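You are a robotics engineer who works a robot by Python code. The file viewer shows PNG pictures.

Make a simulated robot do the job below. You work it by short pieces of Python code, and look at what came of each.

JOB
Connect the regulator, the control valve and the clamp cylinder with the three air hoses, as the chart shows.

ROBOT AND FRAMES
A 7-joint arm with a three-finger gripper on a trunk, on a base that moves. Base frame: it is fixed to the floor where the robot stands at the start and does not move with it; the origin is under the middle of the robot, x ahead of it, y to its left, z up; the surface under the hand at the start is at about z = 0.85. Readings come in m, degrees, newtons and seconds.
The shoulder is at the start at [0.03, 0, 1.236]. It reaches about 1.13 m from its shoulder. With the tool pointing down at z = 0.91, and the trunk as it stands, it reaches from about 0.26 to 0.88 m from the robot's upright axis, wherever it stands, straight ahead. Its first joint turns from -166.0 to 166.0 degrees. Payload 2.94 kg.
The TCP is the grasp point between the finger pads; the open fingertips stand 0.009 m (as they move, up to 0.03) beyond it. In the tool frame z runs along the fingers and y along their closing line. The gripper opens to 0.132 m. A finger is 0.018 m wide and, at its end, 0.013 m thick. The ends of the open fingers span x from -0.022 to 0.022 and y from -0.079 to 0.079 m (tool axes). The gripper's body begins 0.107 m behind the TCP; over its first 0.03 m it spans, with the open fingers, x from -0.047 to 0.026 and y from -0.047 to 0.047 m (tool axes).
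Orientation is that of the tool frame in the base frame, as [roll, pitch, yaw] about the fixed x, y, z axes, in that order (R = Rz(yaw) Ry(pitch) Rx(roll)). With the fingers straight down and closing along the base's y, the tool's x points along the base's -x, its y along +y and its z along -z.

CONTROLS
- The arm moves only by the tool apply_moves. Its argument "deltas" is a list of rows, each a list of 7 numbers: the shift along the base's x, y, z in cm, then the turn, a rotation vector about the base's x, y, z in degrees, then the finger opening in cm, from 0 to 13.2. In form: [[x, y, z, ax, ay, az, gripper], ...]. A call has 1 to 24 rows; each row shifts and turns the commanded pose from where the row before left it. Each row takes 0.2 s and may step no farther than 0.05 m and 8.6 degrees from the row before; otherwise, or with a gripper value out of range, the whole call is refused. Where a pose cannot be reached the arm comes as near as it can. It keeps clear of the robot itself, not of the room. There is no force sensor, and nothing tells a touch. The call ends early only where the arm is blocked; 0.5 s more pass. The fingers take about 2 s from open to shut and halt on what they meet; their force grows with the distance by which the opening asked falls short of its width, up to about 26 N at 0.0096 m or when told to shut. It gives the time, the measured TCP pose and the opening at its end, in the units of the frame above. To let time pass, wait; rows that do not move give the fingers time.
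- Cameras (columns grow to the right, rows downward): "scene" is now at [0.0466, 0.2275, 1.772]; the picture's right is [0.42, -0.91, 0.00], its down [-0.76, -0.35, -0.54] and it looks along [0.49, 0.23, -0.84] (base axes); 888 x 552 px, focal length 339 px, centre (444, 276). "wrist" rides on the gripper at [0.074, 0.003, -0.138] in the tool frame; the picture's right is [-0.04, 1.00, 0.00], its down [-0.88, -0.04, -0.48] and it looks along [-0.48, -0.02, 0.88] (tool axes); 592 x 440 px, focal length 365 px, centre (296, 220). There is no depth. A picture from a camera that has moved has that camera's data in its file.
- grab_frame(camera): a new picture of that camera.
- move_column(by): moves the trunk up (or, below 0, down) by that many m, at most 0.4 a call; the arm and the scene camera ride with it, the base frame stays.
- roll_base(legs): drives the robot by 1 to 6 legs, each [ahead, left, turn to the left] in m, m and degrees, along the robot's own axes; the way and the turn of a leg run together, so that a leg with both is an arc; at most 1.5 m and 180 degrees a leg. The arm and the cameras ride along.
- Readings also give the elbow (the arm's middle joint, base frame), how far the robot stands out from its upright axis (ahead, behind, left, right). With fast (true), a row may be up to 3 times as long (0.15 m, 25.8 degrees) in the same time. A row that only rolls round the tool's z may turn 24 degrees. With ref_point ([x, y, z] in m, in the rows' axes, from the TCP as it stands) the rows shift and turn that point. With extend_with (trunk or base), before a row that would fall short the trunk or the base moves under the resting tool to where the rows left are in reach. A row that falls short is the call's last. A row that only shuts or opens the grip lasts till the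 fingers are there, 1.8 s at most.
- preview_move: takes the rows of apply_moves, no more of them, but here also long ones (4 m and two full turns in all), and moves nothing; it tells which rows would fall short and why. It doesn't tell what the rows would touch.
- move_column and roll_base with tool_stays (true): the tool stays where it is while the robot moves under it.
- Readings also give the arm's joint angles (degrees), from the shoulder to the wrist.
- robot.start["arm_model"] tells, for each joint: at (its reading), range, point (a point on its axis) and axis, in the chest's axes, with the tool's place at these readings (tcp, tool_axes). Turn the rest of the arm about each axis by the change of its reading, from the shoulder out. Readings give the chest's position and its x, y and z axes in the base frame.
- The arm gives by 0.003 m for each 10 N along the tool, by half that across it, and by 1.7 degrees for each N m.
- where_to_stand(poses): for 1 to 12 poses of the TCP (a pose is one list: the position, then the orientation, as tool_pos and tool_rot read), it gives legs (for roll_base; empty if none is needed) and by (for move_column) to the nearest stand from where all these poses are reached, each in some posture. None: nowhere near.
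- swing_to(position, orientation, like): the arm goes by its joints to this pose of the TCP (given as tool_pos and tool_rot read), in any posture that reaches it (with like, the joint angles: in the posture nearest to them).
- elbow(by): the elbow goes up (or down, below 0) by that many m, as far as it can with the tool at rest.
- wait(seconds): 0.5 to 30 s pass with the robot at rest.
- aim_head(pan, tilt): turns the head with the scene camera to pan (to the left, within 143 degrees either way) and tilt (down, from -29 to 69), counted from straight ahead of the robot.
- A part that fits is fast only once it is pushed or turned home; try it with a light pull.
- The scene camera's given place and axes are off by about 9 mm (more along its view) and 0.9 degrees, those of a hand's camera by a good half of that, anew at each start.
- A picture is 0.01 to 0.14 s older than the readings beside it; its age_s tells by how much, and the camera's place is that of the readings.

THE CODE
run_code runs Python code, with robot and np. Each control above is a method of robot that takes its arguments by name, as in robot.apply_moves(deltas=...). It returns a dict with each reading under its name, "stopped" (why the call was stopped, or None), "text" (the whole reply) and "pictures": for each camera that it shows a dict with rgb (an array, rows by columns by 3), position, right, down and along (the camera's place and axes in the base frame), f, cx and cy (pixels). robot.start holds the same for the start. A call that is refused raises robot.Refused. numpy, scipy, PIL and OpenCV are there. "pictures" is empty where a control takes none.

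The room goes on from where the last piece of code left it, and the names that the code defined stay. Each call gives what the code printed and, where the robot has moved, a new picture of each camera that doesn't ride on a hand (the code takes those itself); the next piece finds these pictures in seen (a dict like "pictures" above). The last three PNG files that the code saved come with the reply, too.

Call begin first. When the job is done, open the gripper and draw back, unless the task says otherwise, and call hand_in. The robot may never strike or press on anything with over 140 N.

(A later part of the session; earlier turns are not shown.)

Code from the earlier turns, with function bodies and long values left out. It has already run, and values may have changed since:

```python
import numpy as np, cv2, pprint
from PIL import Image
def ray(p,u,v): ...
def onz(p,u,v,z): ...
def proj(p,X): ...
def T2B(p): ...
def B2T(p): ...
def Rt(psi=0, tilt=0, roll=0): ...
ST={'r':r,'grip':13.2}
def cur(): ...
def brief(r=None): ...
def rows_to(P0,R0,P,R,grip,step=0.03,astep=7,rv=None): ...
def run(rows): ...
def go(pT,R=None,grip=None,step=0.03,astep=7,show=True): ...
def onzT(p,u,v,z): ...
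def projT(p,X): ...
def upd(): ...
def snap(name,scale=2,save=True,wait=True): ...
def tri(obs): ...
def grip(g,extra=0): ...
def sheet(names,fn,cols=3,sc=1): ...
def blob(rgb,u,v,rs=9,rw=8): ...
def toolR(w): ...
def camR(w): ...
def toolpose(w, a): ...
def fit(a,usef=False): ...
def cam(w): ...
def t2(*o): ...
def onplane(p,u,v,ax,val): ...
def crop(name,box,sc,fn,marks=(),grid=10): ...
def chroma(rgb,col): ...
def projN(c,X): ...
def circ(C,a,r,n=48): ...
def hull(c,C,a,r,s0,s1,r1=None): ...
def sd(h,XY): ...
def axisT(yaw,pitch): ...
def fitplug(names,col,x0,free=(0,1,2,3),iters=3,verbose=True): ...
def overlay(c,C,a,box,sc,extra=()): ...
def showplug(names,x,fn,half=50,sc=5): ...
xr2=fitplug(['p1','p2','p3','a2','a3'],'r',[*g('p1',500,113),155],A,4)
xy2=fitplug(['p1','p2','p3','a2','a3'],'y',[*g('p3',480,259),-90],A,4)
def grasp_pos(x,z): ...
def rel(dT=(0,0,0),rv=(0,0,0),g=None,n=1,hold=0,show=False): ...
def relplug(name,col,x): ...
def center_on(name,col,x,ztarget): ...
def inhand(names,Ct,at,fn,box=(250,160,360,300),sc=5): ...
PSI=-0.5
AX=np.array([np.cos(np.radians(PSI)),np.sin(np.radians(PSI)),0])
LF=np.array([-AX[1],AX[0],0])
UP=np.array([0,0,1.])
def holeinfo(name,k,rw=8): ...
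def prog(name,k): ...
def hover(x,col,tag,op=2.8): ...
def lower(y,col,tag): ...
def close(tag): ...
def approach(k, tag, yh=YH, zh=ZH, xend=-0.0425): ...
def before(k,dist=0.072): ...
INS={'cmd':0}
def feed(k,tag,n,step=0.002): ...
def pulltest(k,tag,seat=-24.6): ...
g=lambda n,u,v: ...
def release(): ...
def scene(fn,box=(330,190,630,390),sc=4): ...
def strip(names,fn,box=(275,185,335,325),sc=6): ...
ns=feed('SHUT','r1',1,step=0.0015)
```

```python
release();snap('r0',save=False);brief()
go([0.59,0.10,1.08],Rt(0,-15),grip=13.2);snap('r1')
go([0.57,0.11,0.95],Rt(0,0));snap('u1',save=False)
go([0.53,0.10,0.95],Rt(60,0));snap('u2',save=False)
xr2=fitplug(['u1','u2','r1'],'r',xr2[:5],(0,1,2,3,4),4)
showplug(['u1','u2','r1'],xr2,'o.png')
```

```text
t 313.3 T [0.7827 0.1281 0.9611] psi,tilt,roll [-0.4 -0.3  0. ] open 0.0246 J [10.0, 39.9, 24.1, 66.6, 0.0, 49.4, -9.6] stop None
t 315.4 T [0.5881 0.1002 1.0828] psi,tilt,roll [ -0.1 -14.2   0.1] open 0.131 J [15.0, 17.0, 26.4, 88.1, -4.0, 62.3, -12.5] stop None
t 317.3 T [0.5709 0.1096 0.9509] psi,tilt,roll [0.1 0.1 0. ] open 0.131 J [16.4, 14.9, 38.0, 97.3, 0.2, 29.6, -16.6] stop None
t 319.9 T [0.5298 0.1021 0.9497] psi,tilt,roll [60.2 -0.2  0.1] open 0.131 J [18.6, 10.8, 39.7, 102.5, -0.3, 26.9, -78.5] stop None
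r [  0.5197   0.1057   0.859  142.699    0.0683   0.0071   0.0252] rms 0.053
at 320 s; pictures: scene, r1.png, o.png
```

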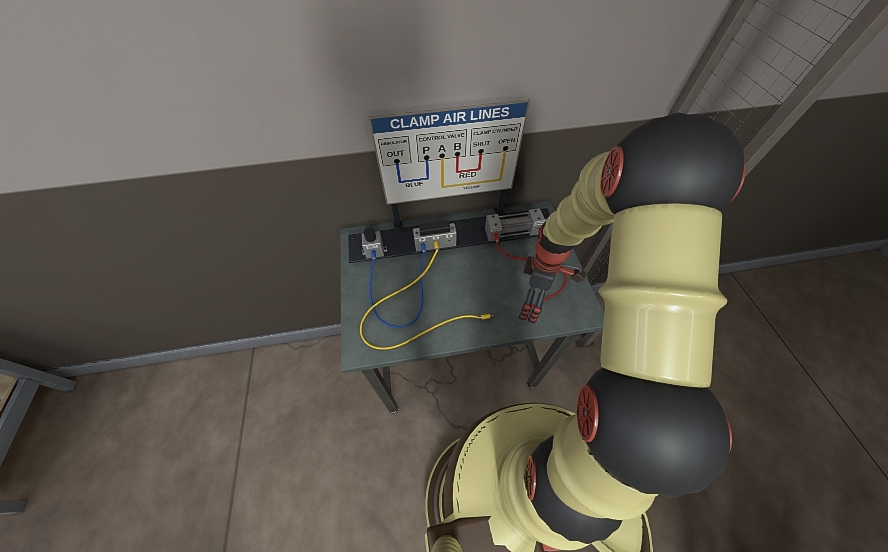

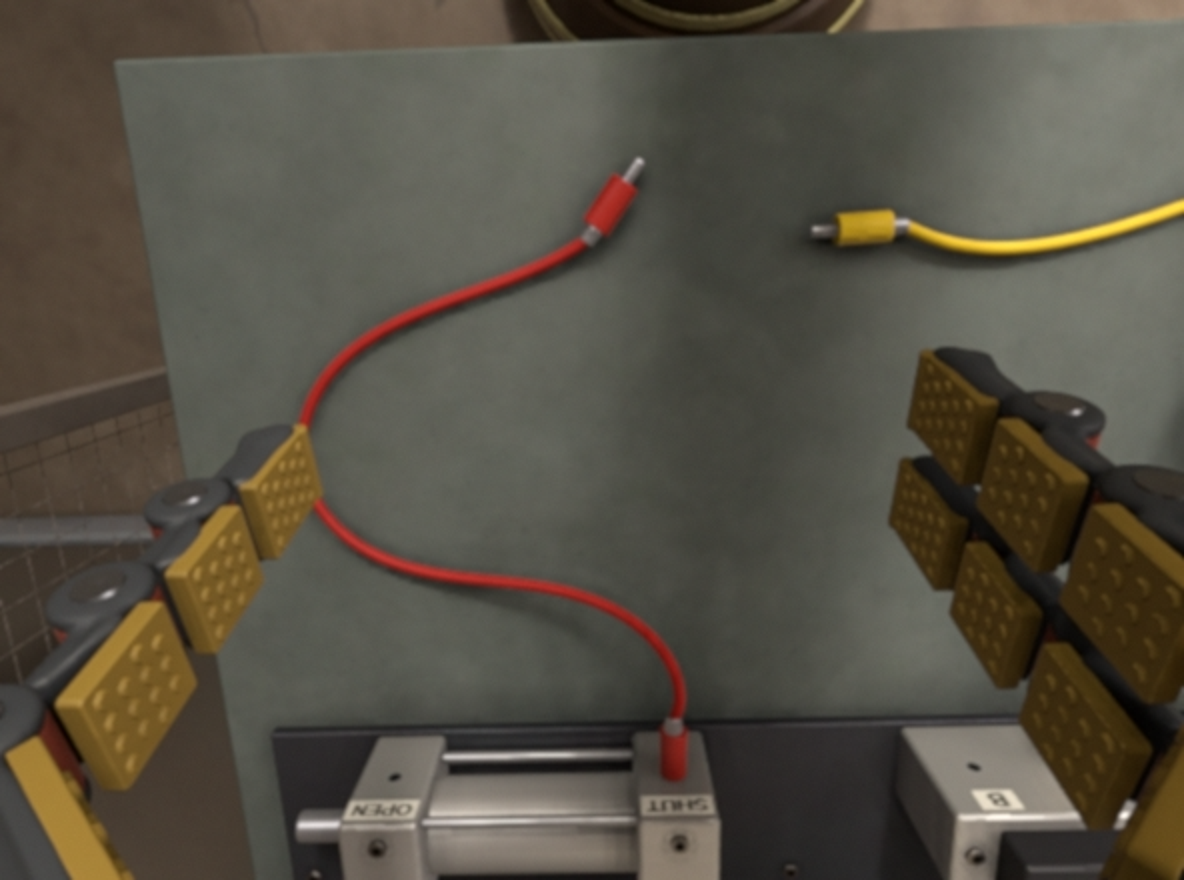

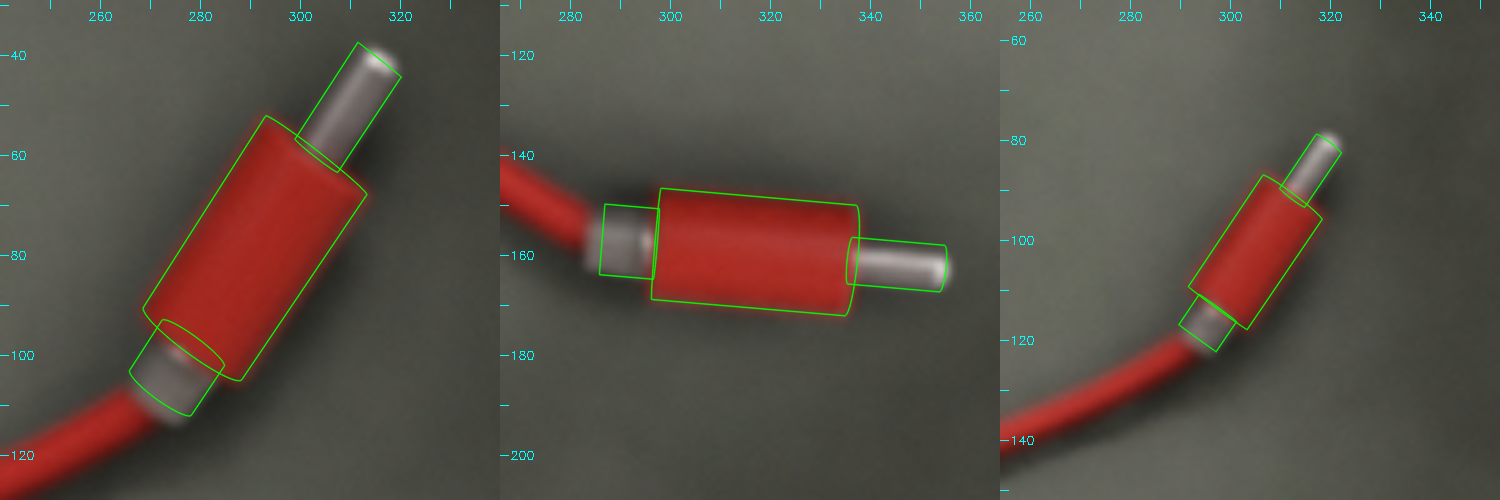

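```python
go([0.53,0.10,0.95],Rt(142,0),grip=3.0)
y=hover(xr2,'r','r2',op=3.0)
y=lower(y,'r','r2')
inhand(['r2d'],[-0.0124,0.0004,0.0217],[-1,0,0],'o.png',box=(235,140,375,300),sc=5)
```

```text
t 323.3 T [0.5302 0.0992 0.9491] psi,tilt,roll [141.9   0.3  -0.3] open 0.0303 J [19.3, 11.0, 39.7, 102.2, 1.0, 27.1, -162.1] stop None
r2a plug [  0.5195   0.1069   0.8585 143.1596] in tool mm [-11.56   0.12  52.58] yaw 0.18 P [0.529  0.1001 0.9111]
 move mm [  0.1   0.4 -14.1] rv [ 0.07 -0.2   0.18]
r2b plug [  0.5195   0.1061   0.8585 143.53  ] in tool mm [-11.51   0.82  37.68] yaw 0.5 P [0.529  0.0999 0.8962]
 move mm [ 0.1 -0.1  0.8] rv [0.05 0.23 0.5 ]
t 326.6 T [0.5297 0.0987 0.8959] psi,tilt,roll [143.1  -0.2  -0.1] open 0.0303 J [19.0, 16.0, 42.6, 99.8, 0.0, 21.1, -162.0] stop None
r2b plug [  0.5195   0.1061   0.8585 143.5299] in tool mm [-11.51   0.82  37.68] yaw 0.5 P [0.529  0.0999 0.8962]
 move mm [  0.1  -0.1 -11.2] rv [0.05 0.23 0.5 ]
r2c plug [  0.52     0.1069   0.8585 143.6097] in tool mm [-11.16   1.32  25.98] yaw 0.16 P [0.5297 0.1014 0.8845]
 move mm [-0.  -0.8 -6.3] rv [0.13 0.2  0.16]
r2d plug [  0.5189   0.1049   0.8585 143.1172] in tool mm [-10.76   0.45  20.18] yaw -0.41 P [0.5278 0.0989 0.8787]
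t 329.1 T [0.528  0.0977 0.8786] psi,tilt,roll [143.5  -0.2   0. ] open 0.0303 J [19.1, 17.8, 43.3, 98.7, 0.0, 19.8, -162.6] stop None
at 329 s; pictures: scene, r2b.png, o.png
```

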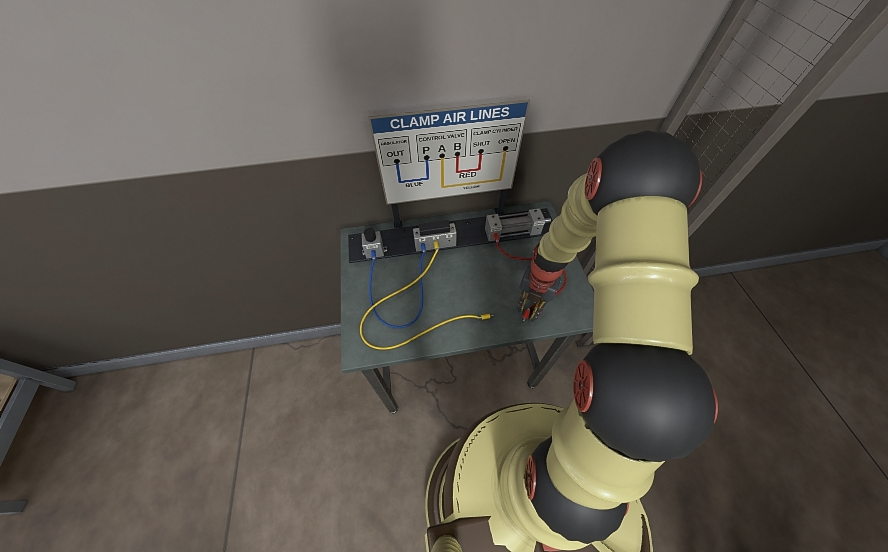

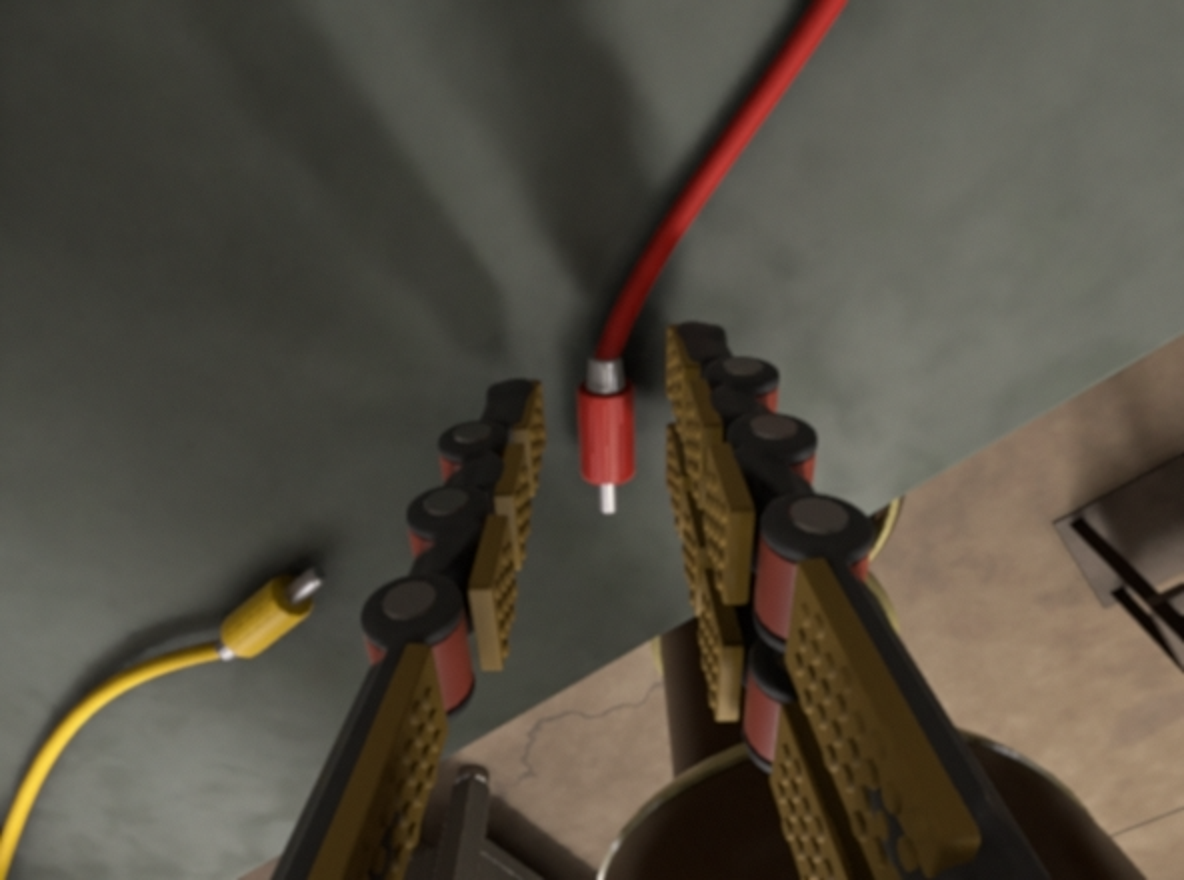

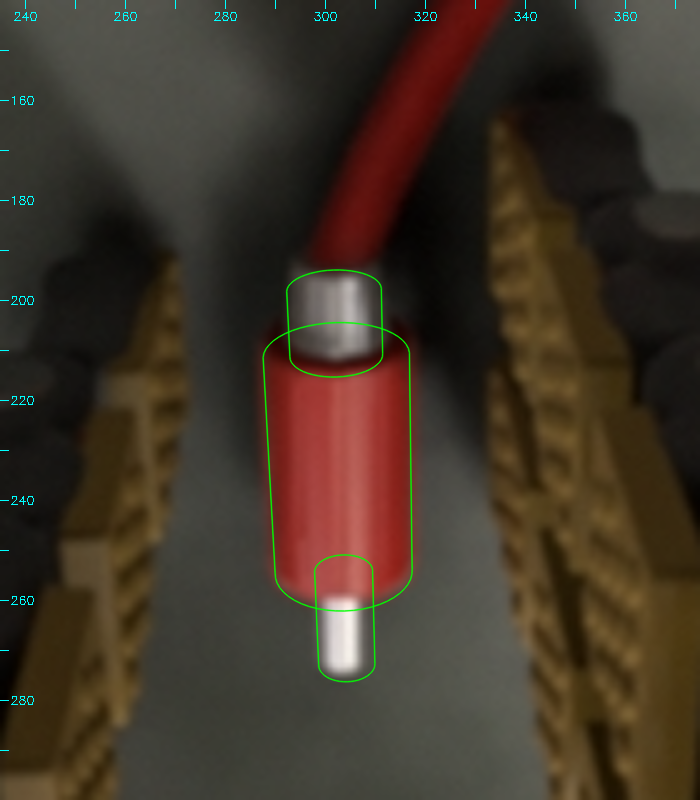

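```python
close('r2')
if 0.0135<ST['r']['opening']<0.016:
    go([0.55,0.135,0.925],Rt(118,0),step=0.012,astep=4,show=False)
    go([0.62,0.23,0.925],Rt(65,0),step=0.012,astep=4,show=False);scene('s1.png')
    go([0.70,0.28,0.922],Rt(20,0),step=0.012,astep=4,show=False)
    go(before('B'),Rt(PSI,0),step=0.012,astep=4)
    snap('r2g')
    inhand(['r2d','r2e','r2f','r2g'],[-0.0124,0.0004,0.0217],[-1,0,0],'o.png',box=(270,180,340,300),sc=6)
```

```text
t 331.3 T [0.5296 0.0982 0.8785] psi,tilt,roll [143.4  -0.    0. ] open 0.0148 J [19.1, 18.0, 43.3, 98.6, 0.2, 19.9, -162.7] stop None
t 333.3 T [0.5285 0.0985 0.8965] psi,tilt,roll [143.4  -0.    0. ] open 0.0148 J [19.2, 16.1, 42.5, 99.7, 0.1, 21.6, -162.8] stop None
t 344.0 T [0.7428 0.2887 0.9172] psi,tilt,roll [-0.4  0.2  0. ] open 0.0148 J [-3.2, 35.6, 30.2, 73.4, 0.2, 40.4, 3.5] stop None
at 344 s; pictures: scene, s1.png, r2g.png, o.png
```

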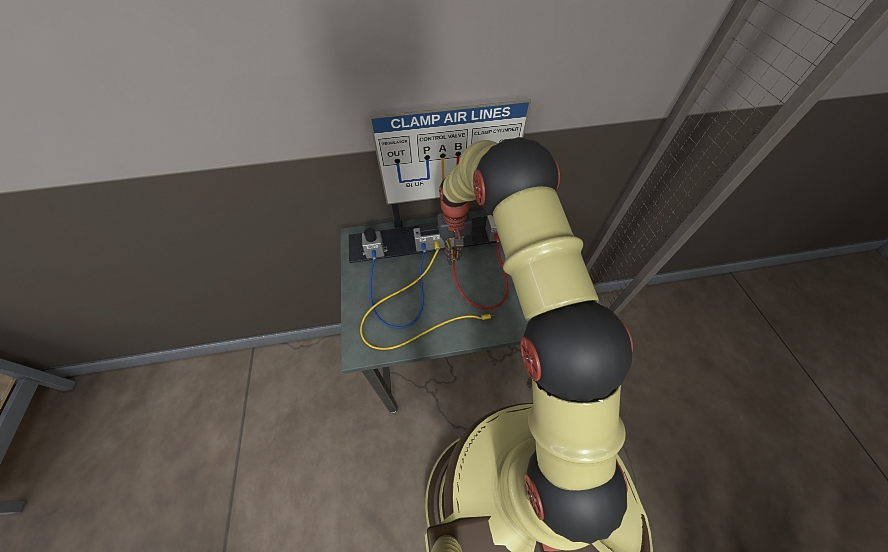

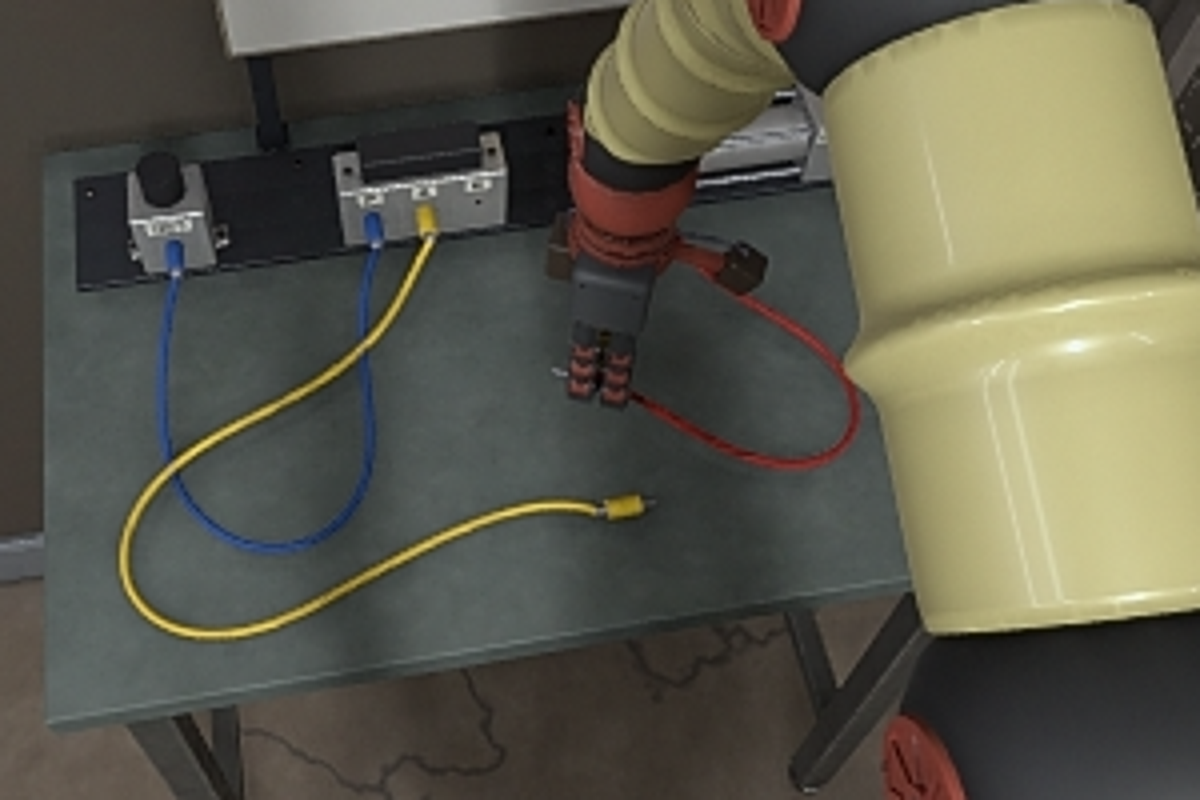

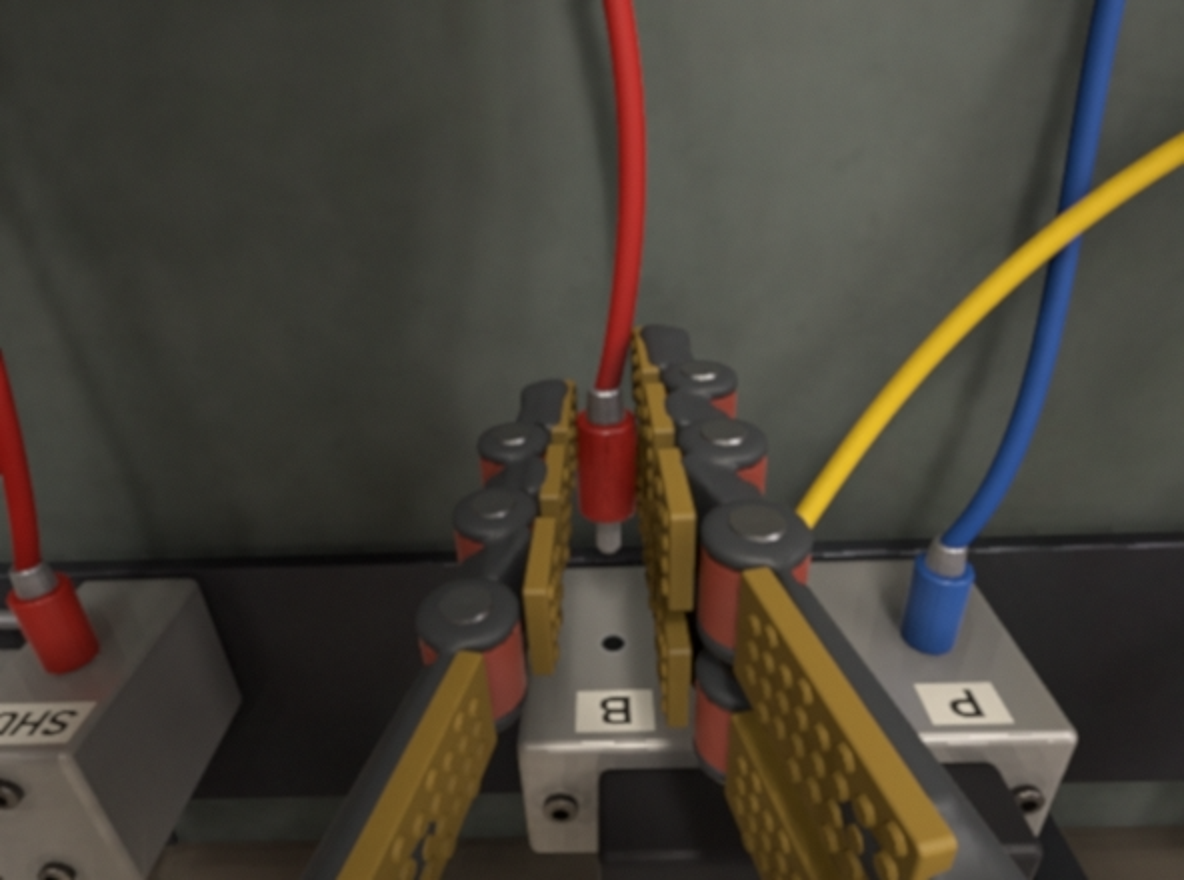

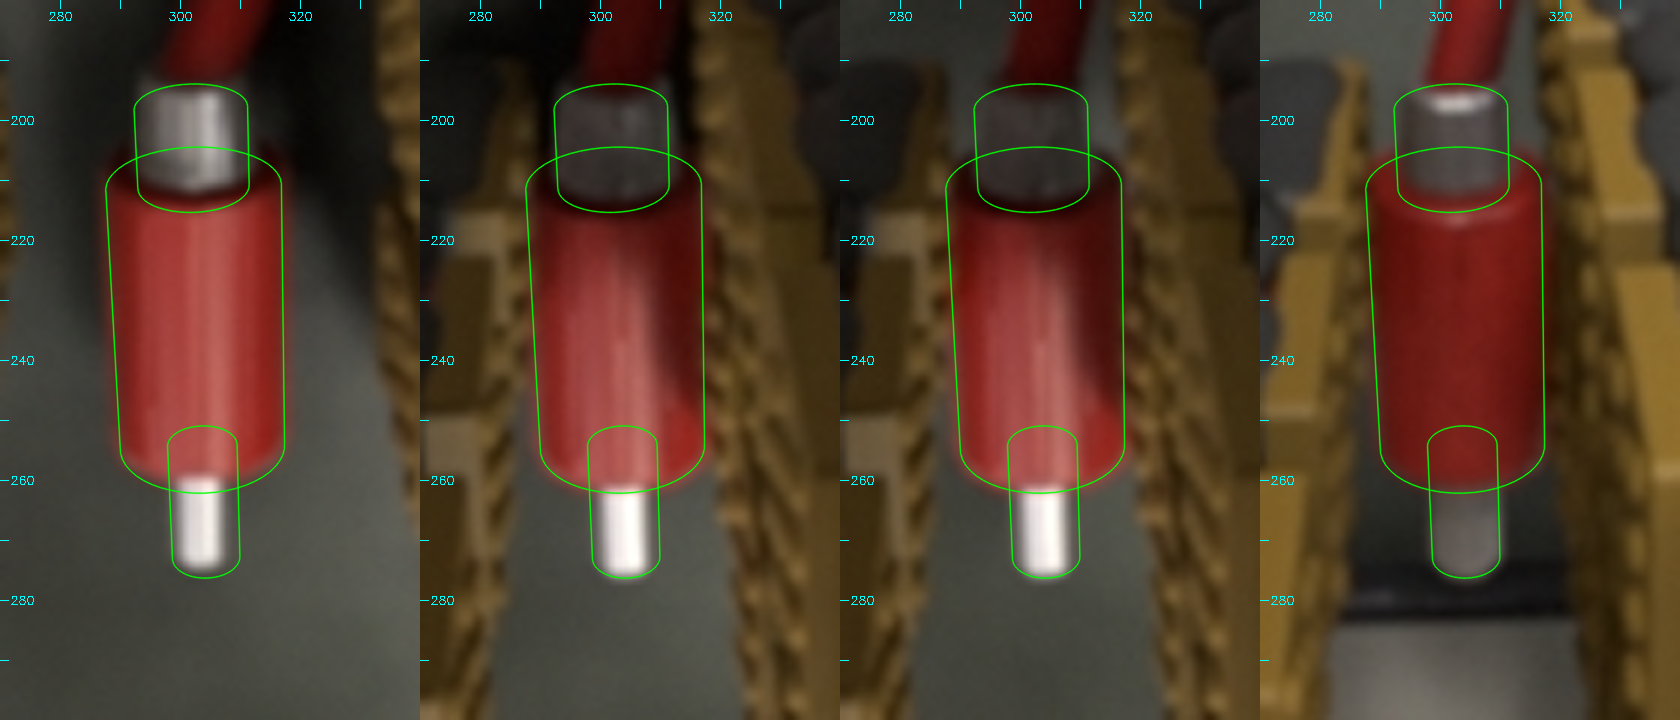

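```python
Xi=approach('B','r2',yh=0.0004,zh=0.0208)
if abs(Xi[1]-0.0004)<0.0008 and abs(Xi[2]-0.0208)<0.0012:
    rel(LF*(Xi[1]-0.0003)*0.7-UP*(Xi[2]-0.0208)*0.4);INS['cmd']=Xi[0]*1000
    ns=feed('B','r2',5);strip(ns,'o.png')
```

```text
r2m0 px [306.37 321.8 ] pose [-72.62   0.29  21.54] img [-72.33   0.6   21.82] P [0.7425 0.2891 0.9172] tilt 0.16
r2m1 px [304.83 306.51] pose [-59.24   0.14  21.  ] img [-59.61   0.03  20.66] P [0.7559 0.2892 0.9167] tilt 0.16
r2m2 px [306.11 296.18] pose [-51.72   1.07  20.55] img [-51.92   0.94  20.38] P [0.7634 0.2883 0.9162] tilt 0.19
r2m3 px [304.97 288.1 ] pose [-46.52   0.68  21.26] img [-46.79   0.45  21.04] P [0.7686 0.2886 0.917 ] tilt 0.17
r2m4 px [303.94 281.77] pose [-42.1    0.67  20.92] img [-42.24   0.02  20.79] P [0.773  0.2886 0.9166] tilt 0.2
cmd -40.2 r2i-40.2 port in tool [-39.89   1.38  20.72] tilt 0.13 open 0.0148
cmd -38.2 r2i-38.2 port in tool [-37.82   0.15  19.85] tilt 0.2 open 0.0148
cmd -36.2 r2i-36.2 port in tool [-35.67   0.37  20.19] tilt 0.21 open 0.0148
cmd -34.2 r2i-34.2 port in tool [-34.09   1.42  20.31] tilt 0.19 open 0.0148
cmd -32.2 r2i-32.2 port in tool [-33.83   0.47  20.23] tilt 0.06 open 0.0148
at 356 s; pictures: scene, o.png
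```

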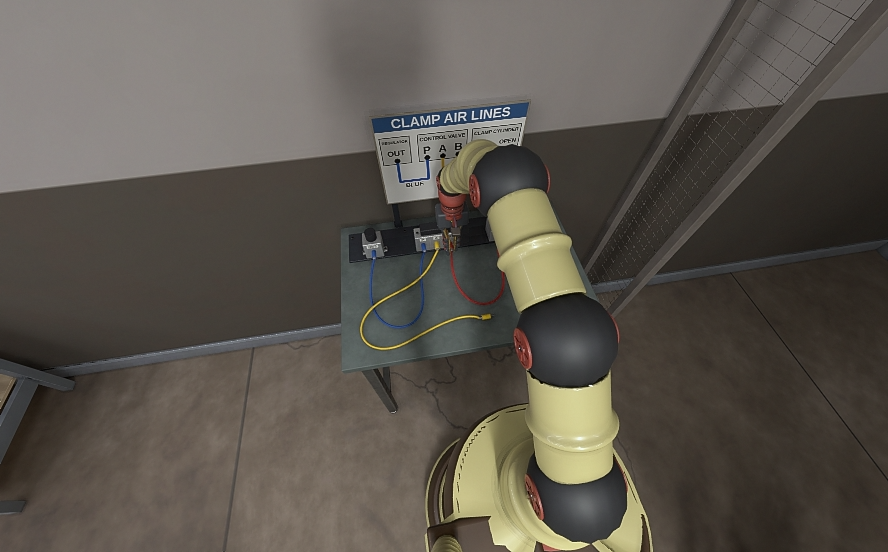

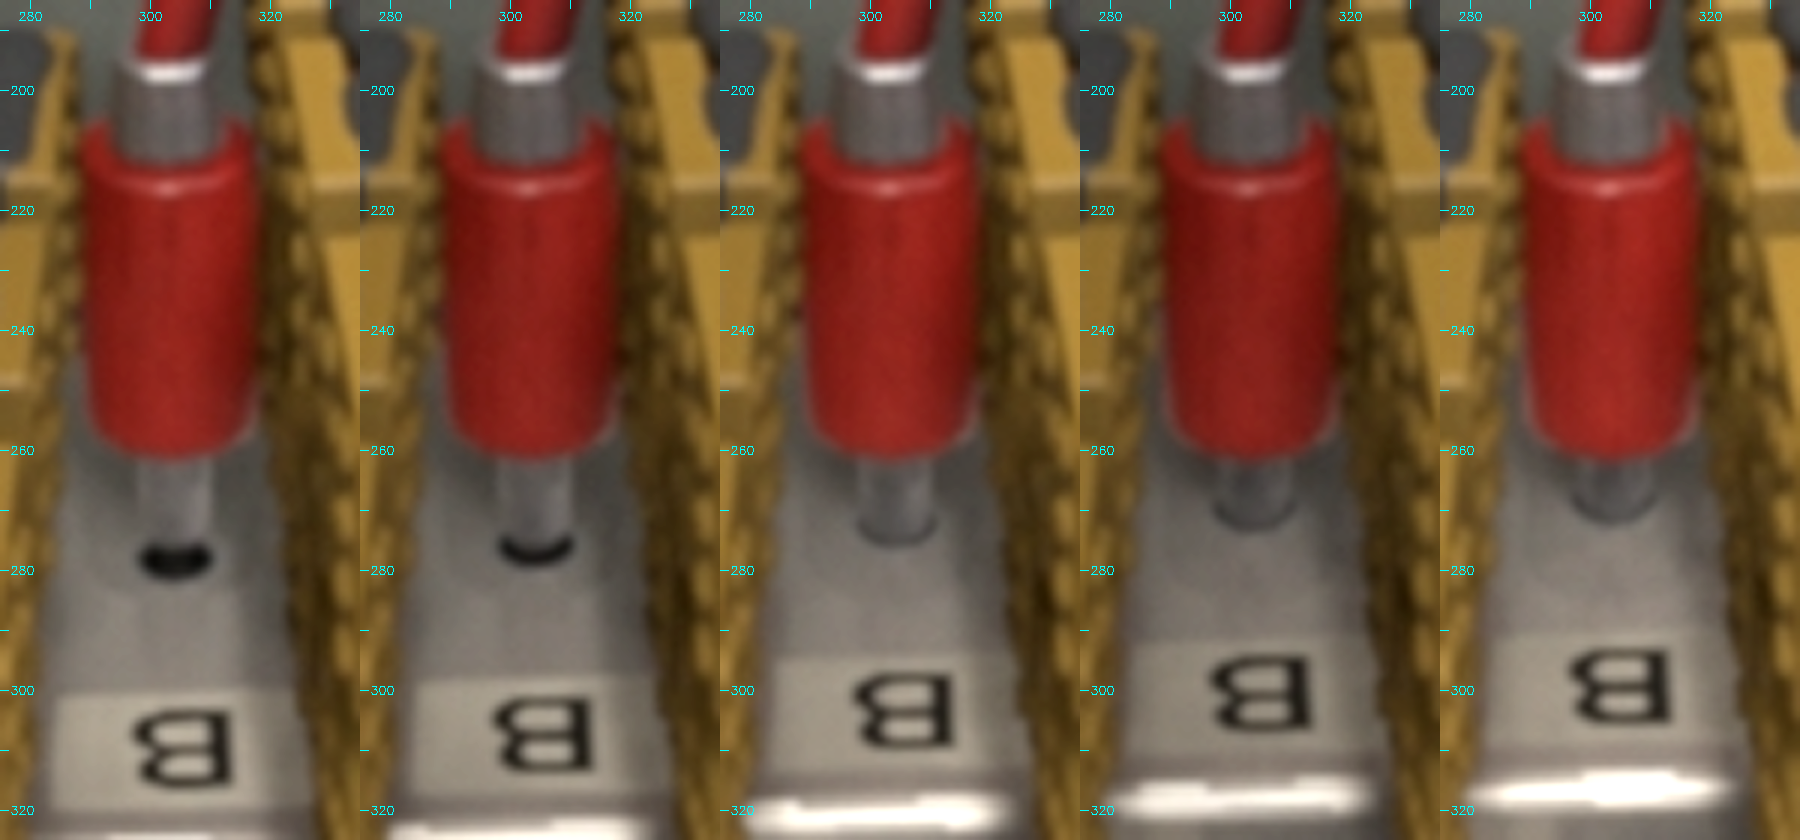

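```python
rel(LF*0.0002)
ns=feed('B','r2',8);strip(ns[3:],'o.png')
```

```text
cmd -30.2 r2i-30.2 port in tool [-32.21   0.79  20.08] tilt -0.0 open 0.0148
cmd -28.2 r2i-28.2 port in tool [-29.73  -0.44  20.21] tilt -0.06 open 0.0148
cmd -26.2 r2i-26.2 port in tool [-29.29  -0.21  20.44] tilt -0.29 open 0.0148
cmd -24.2 r2i-24.2 port in tool [-27.64   1.17  20.97] tilt -0.41 open 0.0148
cmd -22.2 r2i-22.2 port in tool [-27.59  -0.18  19.78] tilt -0.57 open 0.0148
cmd -20.2 r2i-20.2 port in tool [-24.02   0.45  18.93] tilt -0.6 open 0.0148
cmd -18.2 r2i-18.2 port in tool [-22.92   2.06  19.2 ] tilt -0.74 open 0.0148
cmd -16.2 r2i-16.2 port in tool [-23.61   1.05  18.78] tilt -1.02 open 0.0148
at 364 s; pictures: scene, o.png
```

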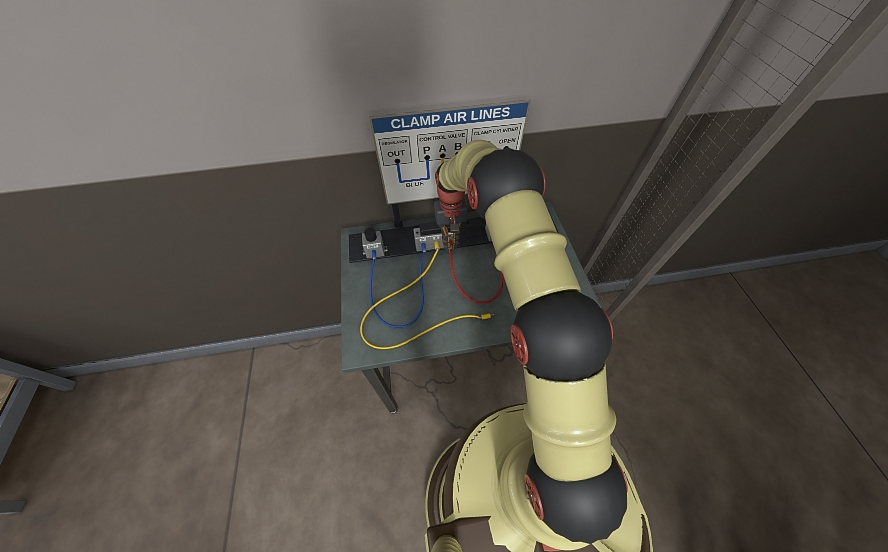

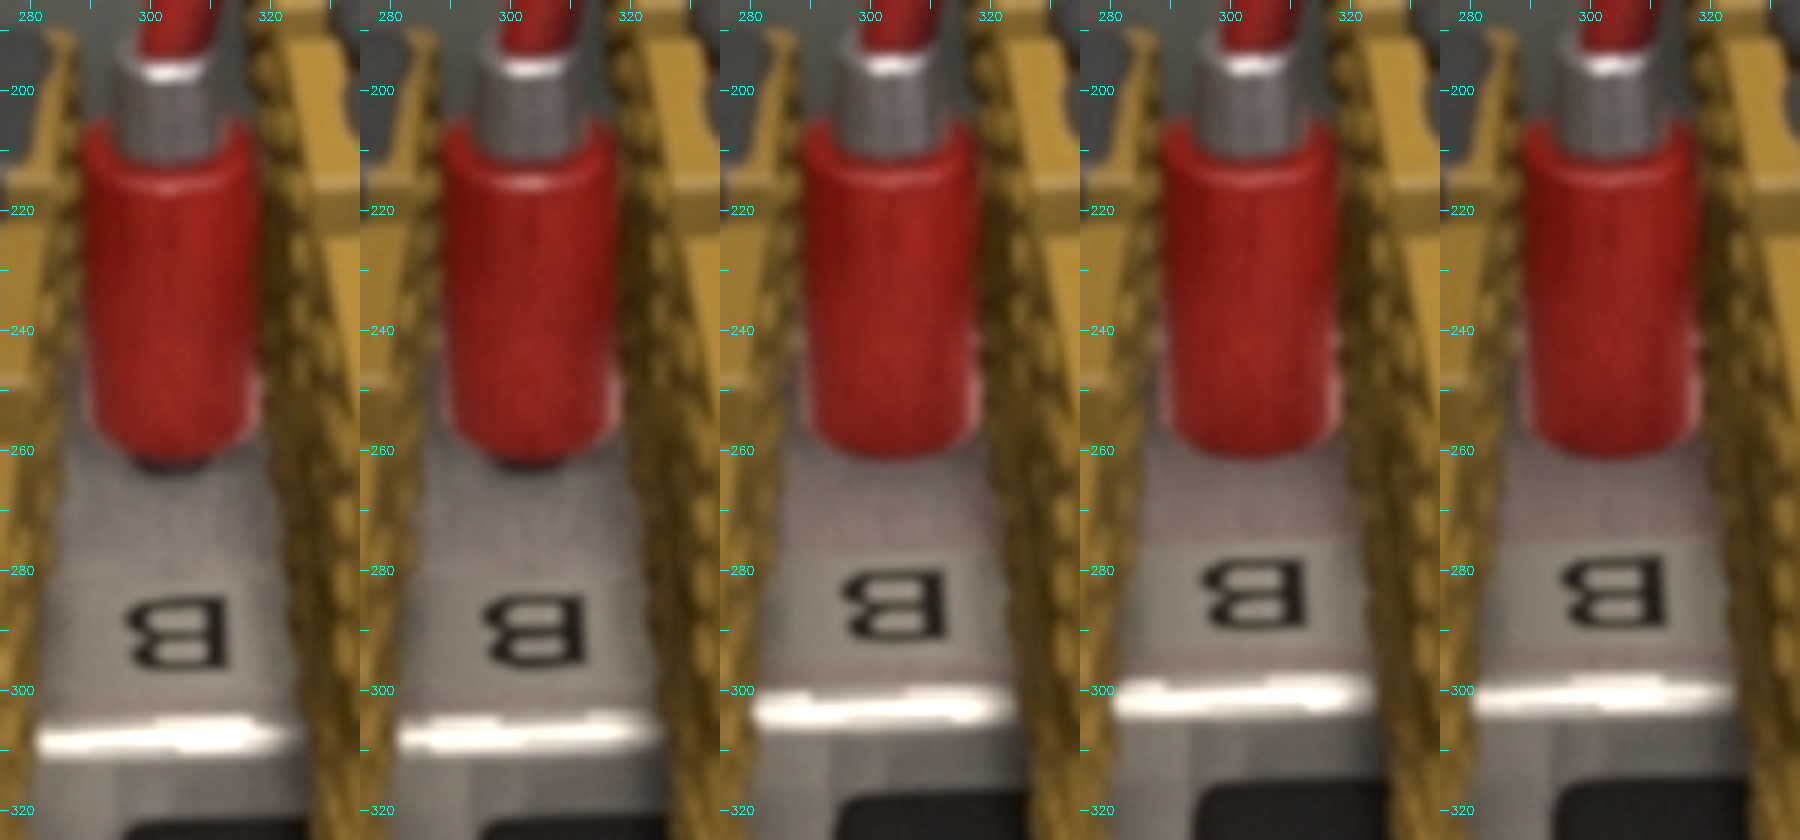

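```python
rel(-AX*0.005+UP*0.0018);INS['cmd']-=5;snap('r2j',save=False);prog('r2j','B')
ns=feed('B','r2x',3,step=0.0018);strip(['r2i-16.2','r2j']+ns,'o.png')
```

```text
r2j port in tool [-23.11   1.25  18.9 ] tilt -0.68 open 0.0148
cmd -19.4 r2xi-19.4 port in tool [-23.11   1.24  18.97] tilt -0.7 open 0.0148
cmd -17.6 r2xi-17.6 port in tool [-22.57   0.81  19.39] tilt -0.94 open 0.0148
cmd -15.8 r2xi-15.8 port in tool [-22.73   1.43  19.18] tilt -1.13 open 0.0148
at 367 s; pictures: scene, o.png
```

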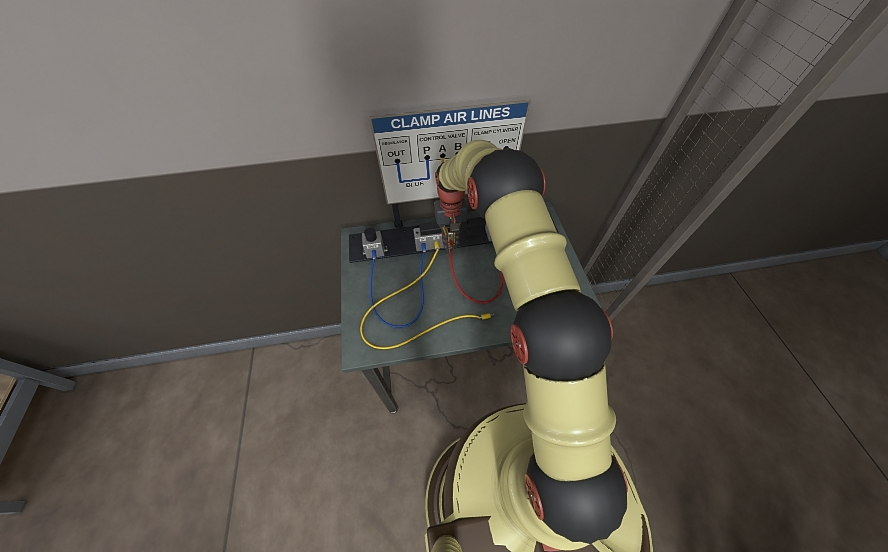

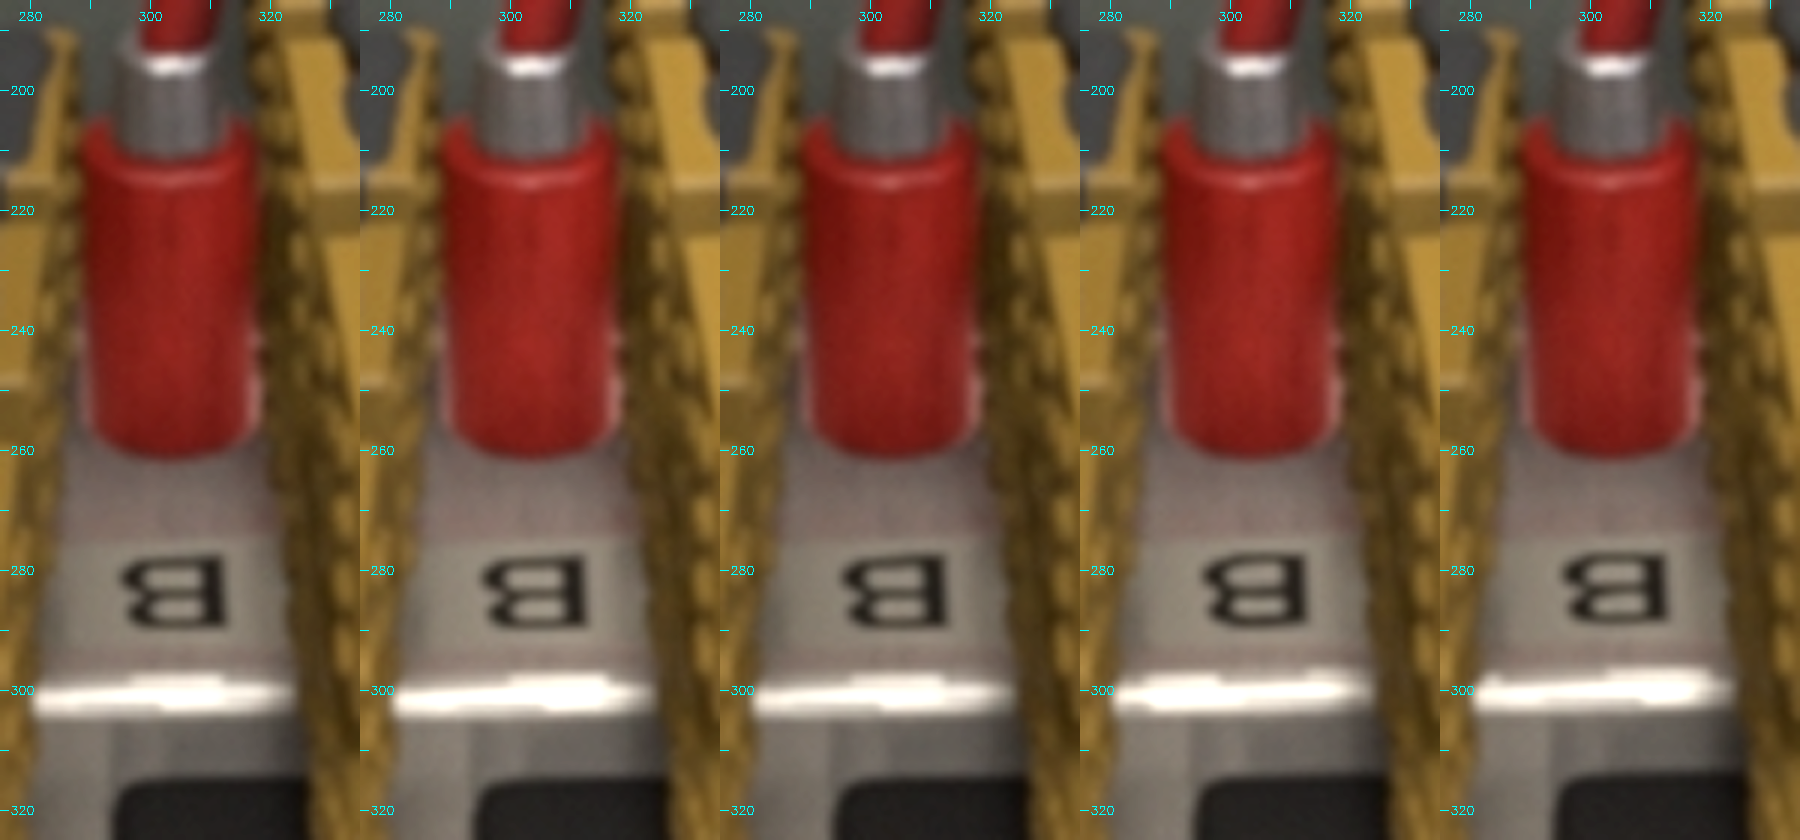

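```python
rel(-UP*0.001)
pulltest('B','r2',seat=-23.5)
grip(2.4,extra=1);snap('r2k',save=False);prog('r2k','B')
strip(['r2q%d'%i for i in range(4)]+['r2k'],'o.png')
```

```text
r2q1 port in tool [-23.43   0.77  18.95] tilt -0.23 open 0.0148
r2q2 port in tool [-22.92   1.31  19.98] tilt -0.0 open 0.0148
r2q3 port in tool [-23.56   0.5   20.14] tilt -0.32 open 0.0148
r2k port in tool [-22.61   0.85  21.68] tilt 0.11 open 0.0245
at 373 s; pictures: scene, o.png
```

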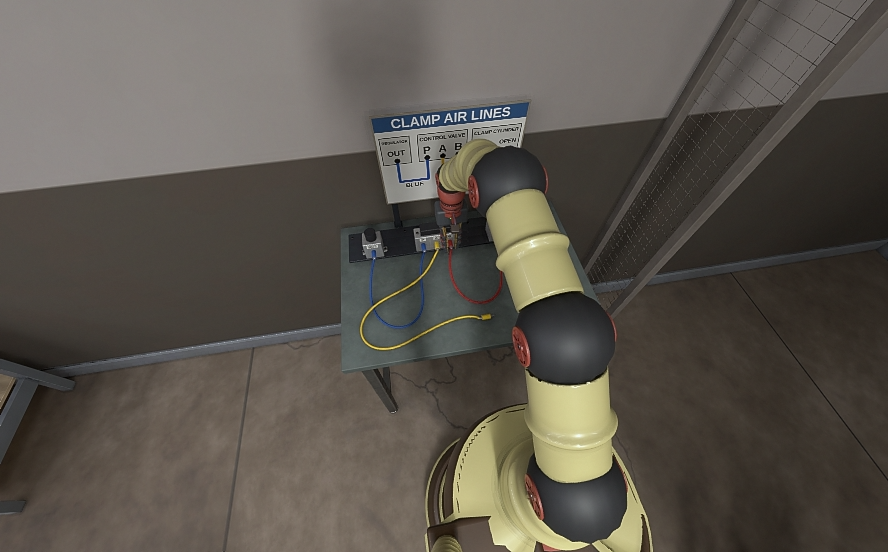

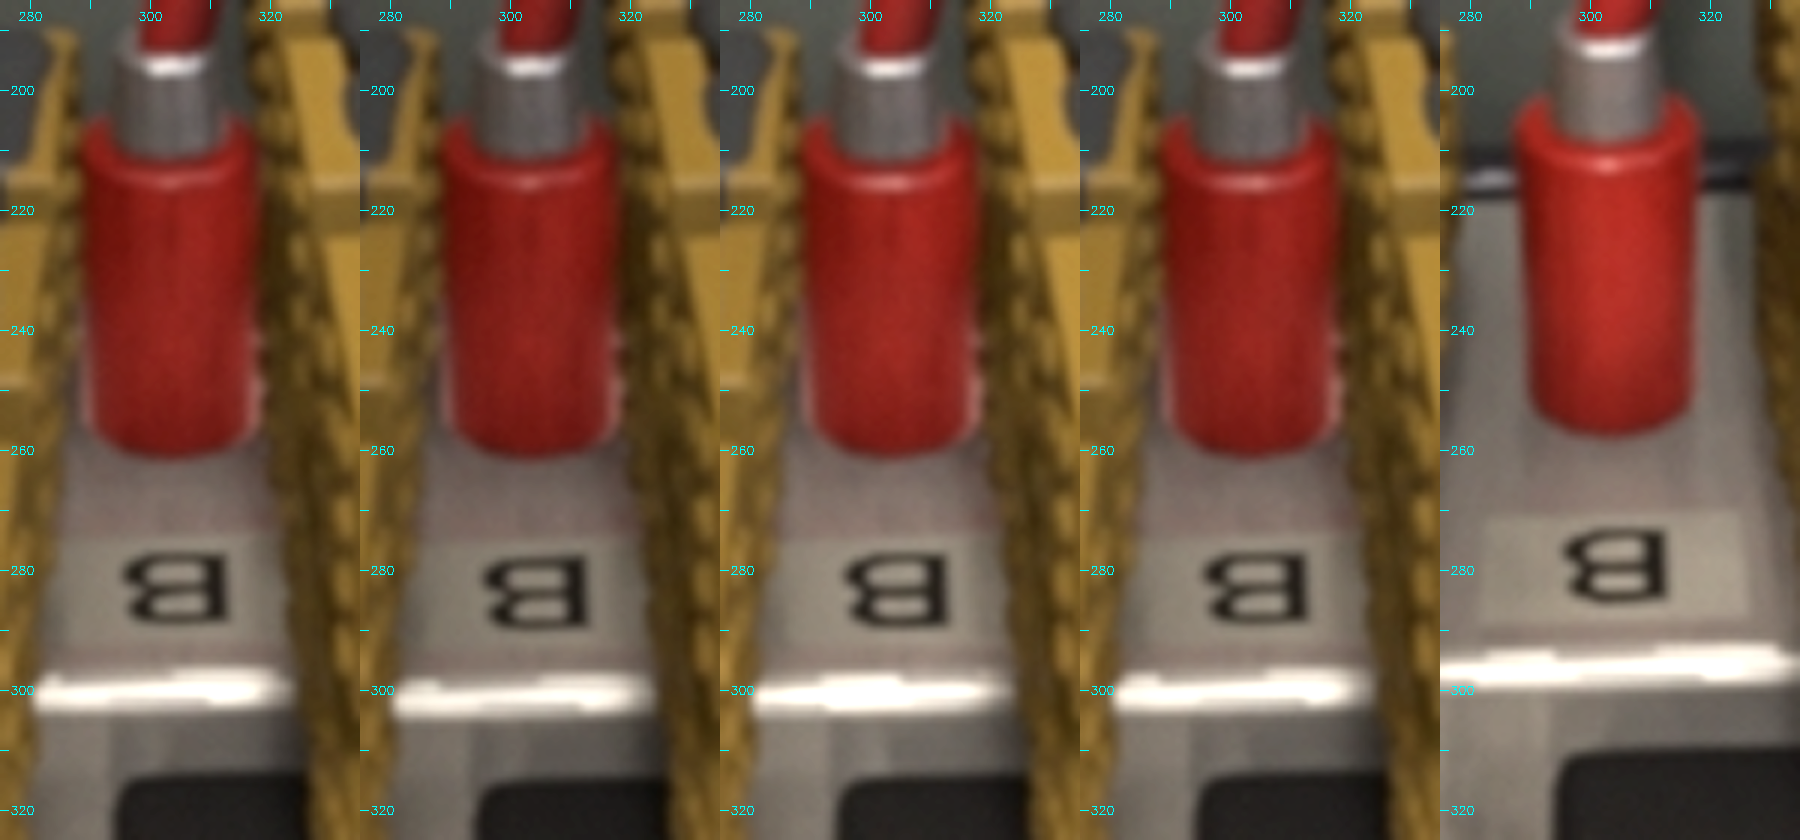

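```python
rel(-AX*0.004+UP*0.006);rel(-AX*0.004+UP*0.04,n=2)
go([0.59,0.27,1.10],Rt(0,-15),grip=13.2);snap('r1')
go([0.58,0.23,0.95],Rt(0,10));snap('u1',save=False)
go([0.54,0.23,0.95],Rt(-60,0));snap('u2',save=False)
xy2=fitplug(['u1','u2','r1'],'y',xy2[:5],(0,1,2,3,4),4)
showplug(['u1','u2','r1'],xy2,'o.png')
```

```text
t 376.6 T [0.591  0.2709 1.1019] psi,tilt,roll [  0.1 -14.8  -0.1] open 0.1314 J [-1.9, 13.5, 27.1, 90.0, 0.5, 64.0, 1.5] stop None
t 378.7 T [0.5794 0.2292 0.9499] psi,tilt,roll [-0.1  9.7  0. ] open 0.1314 J [3.0, 7.5, 43.1, 103.6, 2.0, 15.9, -4.6] stop None
t 381.3 T [0.5399 0.2304 0.9496] psi,tilt,roll [-60.    0.2   0.4] open 0.1314 J [2.7, 8.2, 42.0, 103.5, 0.1, 25.7, 57.2] stop None
y [  0.5351   0.2296   0.8583 -88.7117   1.526    0.0071   0.0252] rms 0.086
at 382 s; pictures: scene, r1.png, o.png
```

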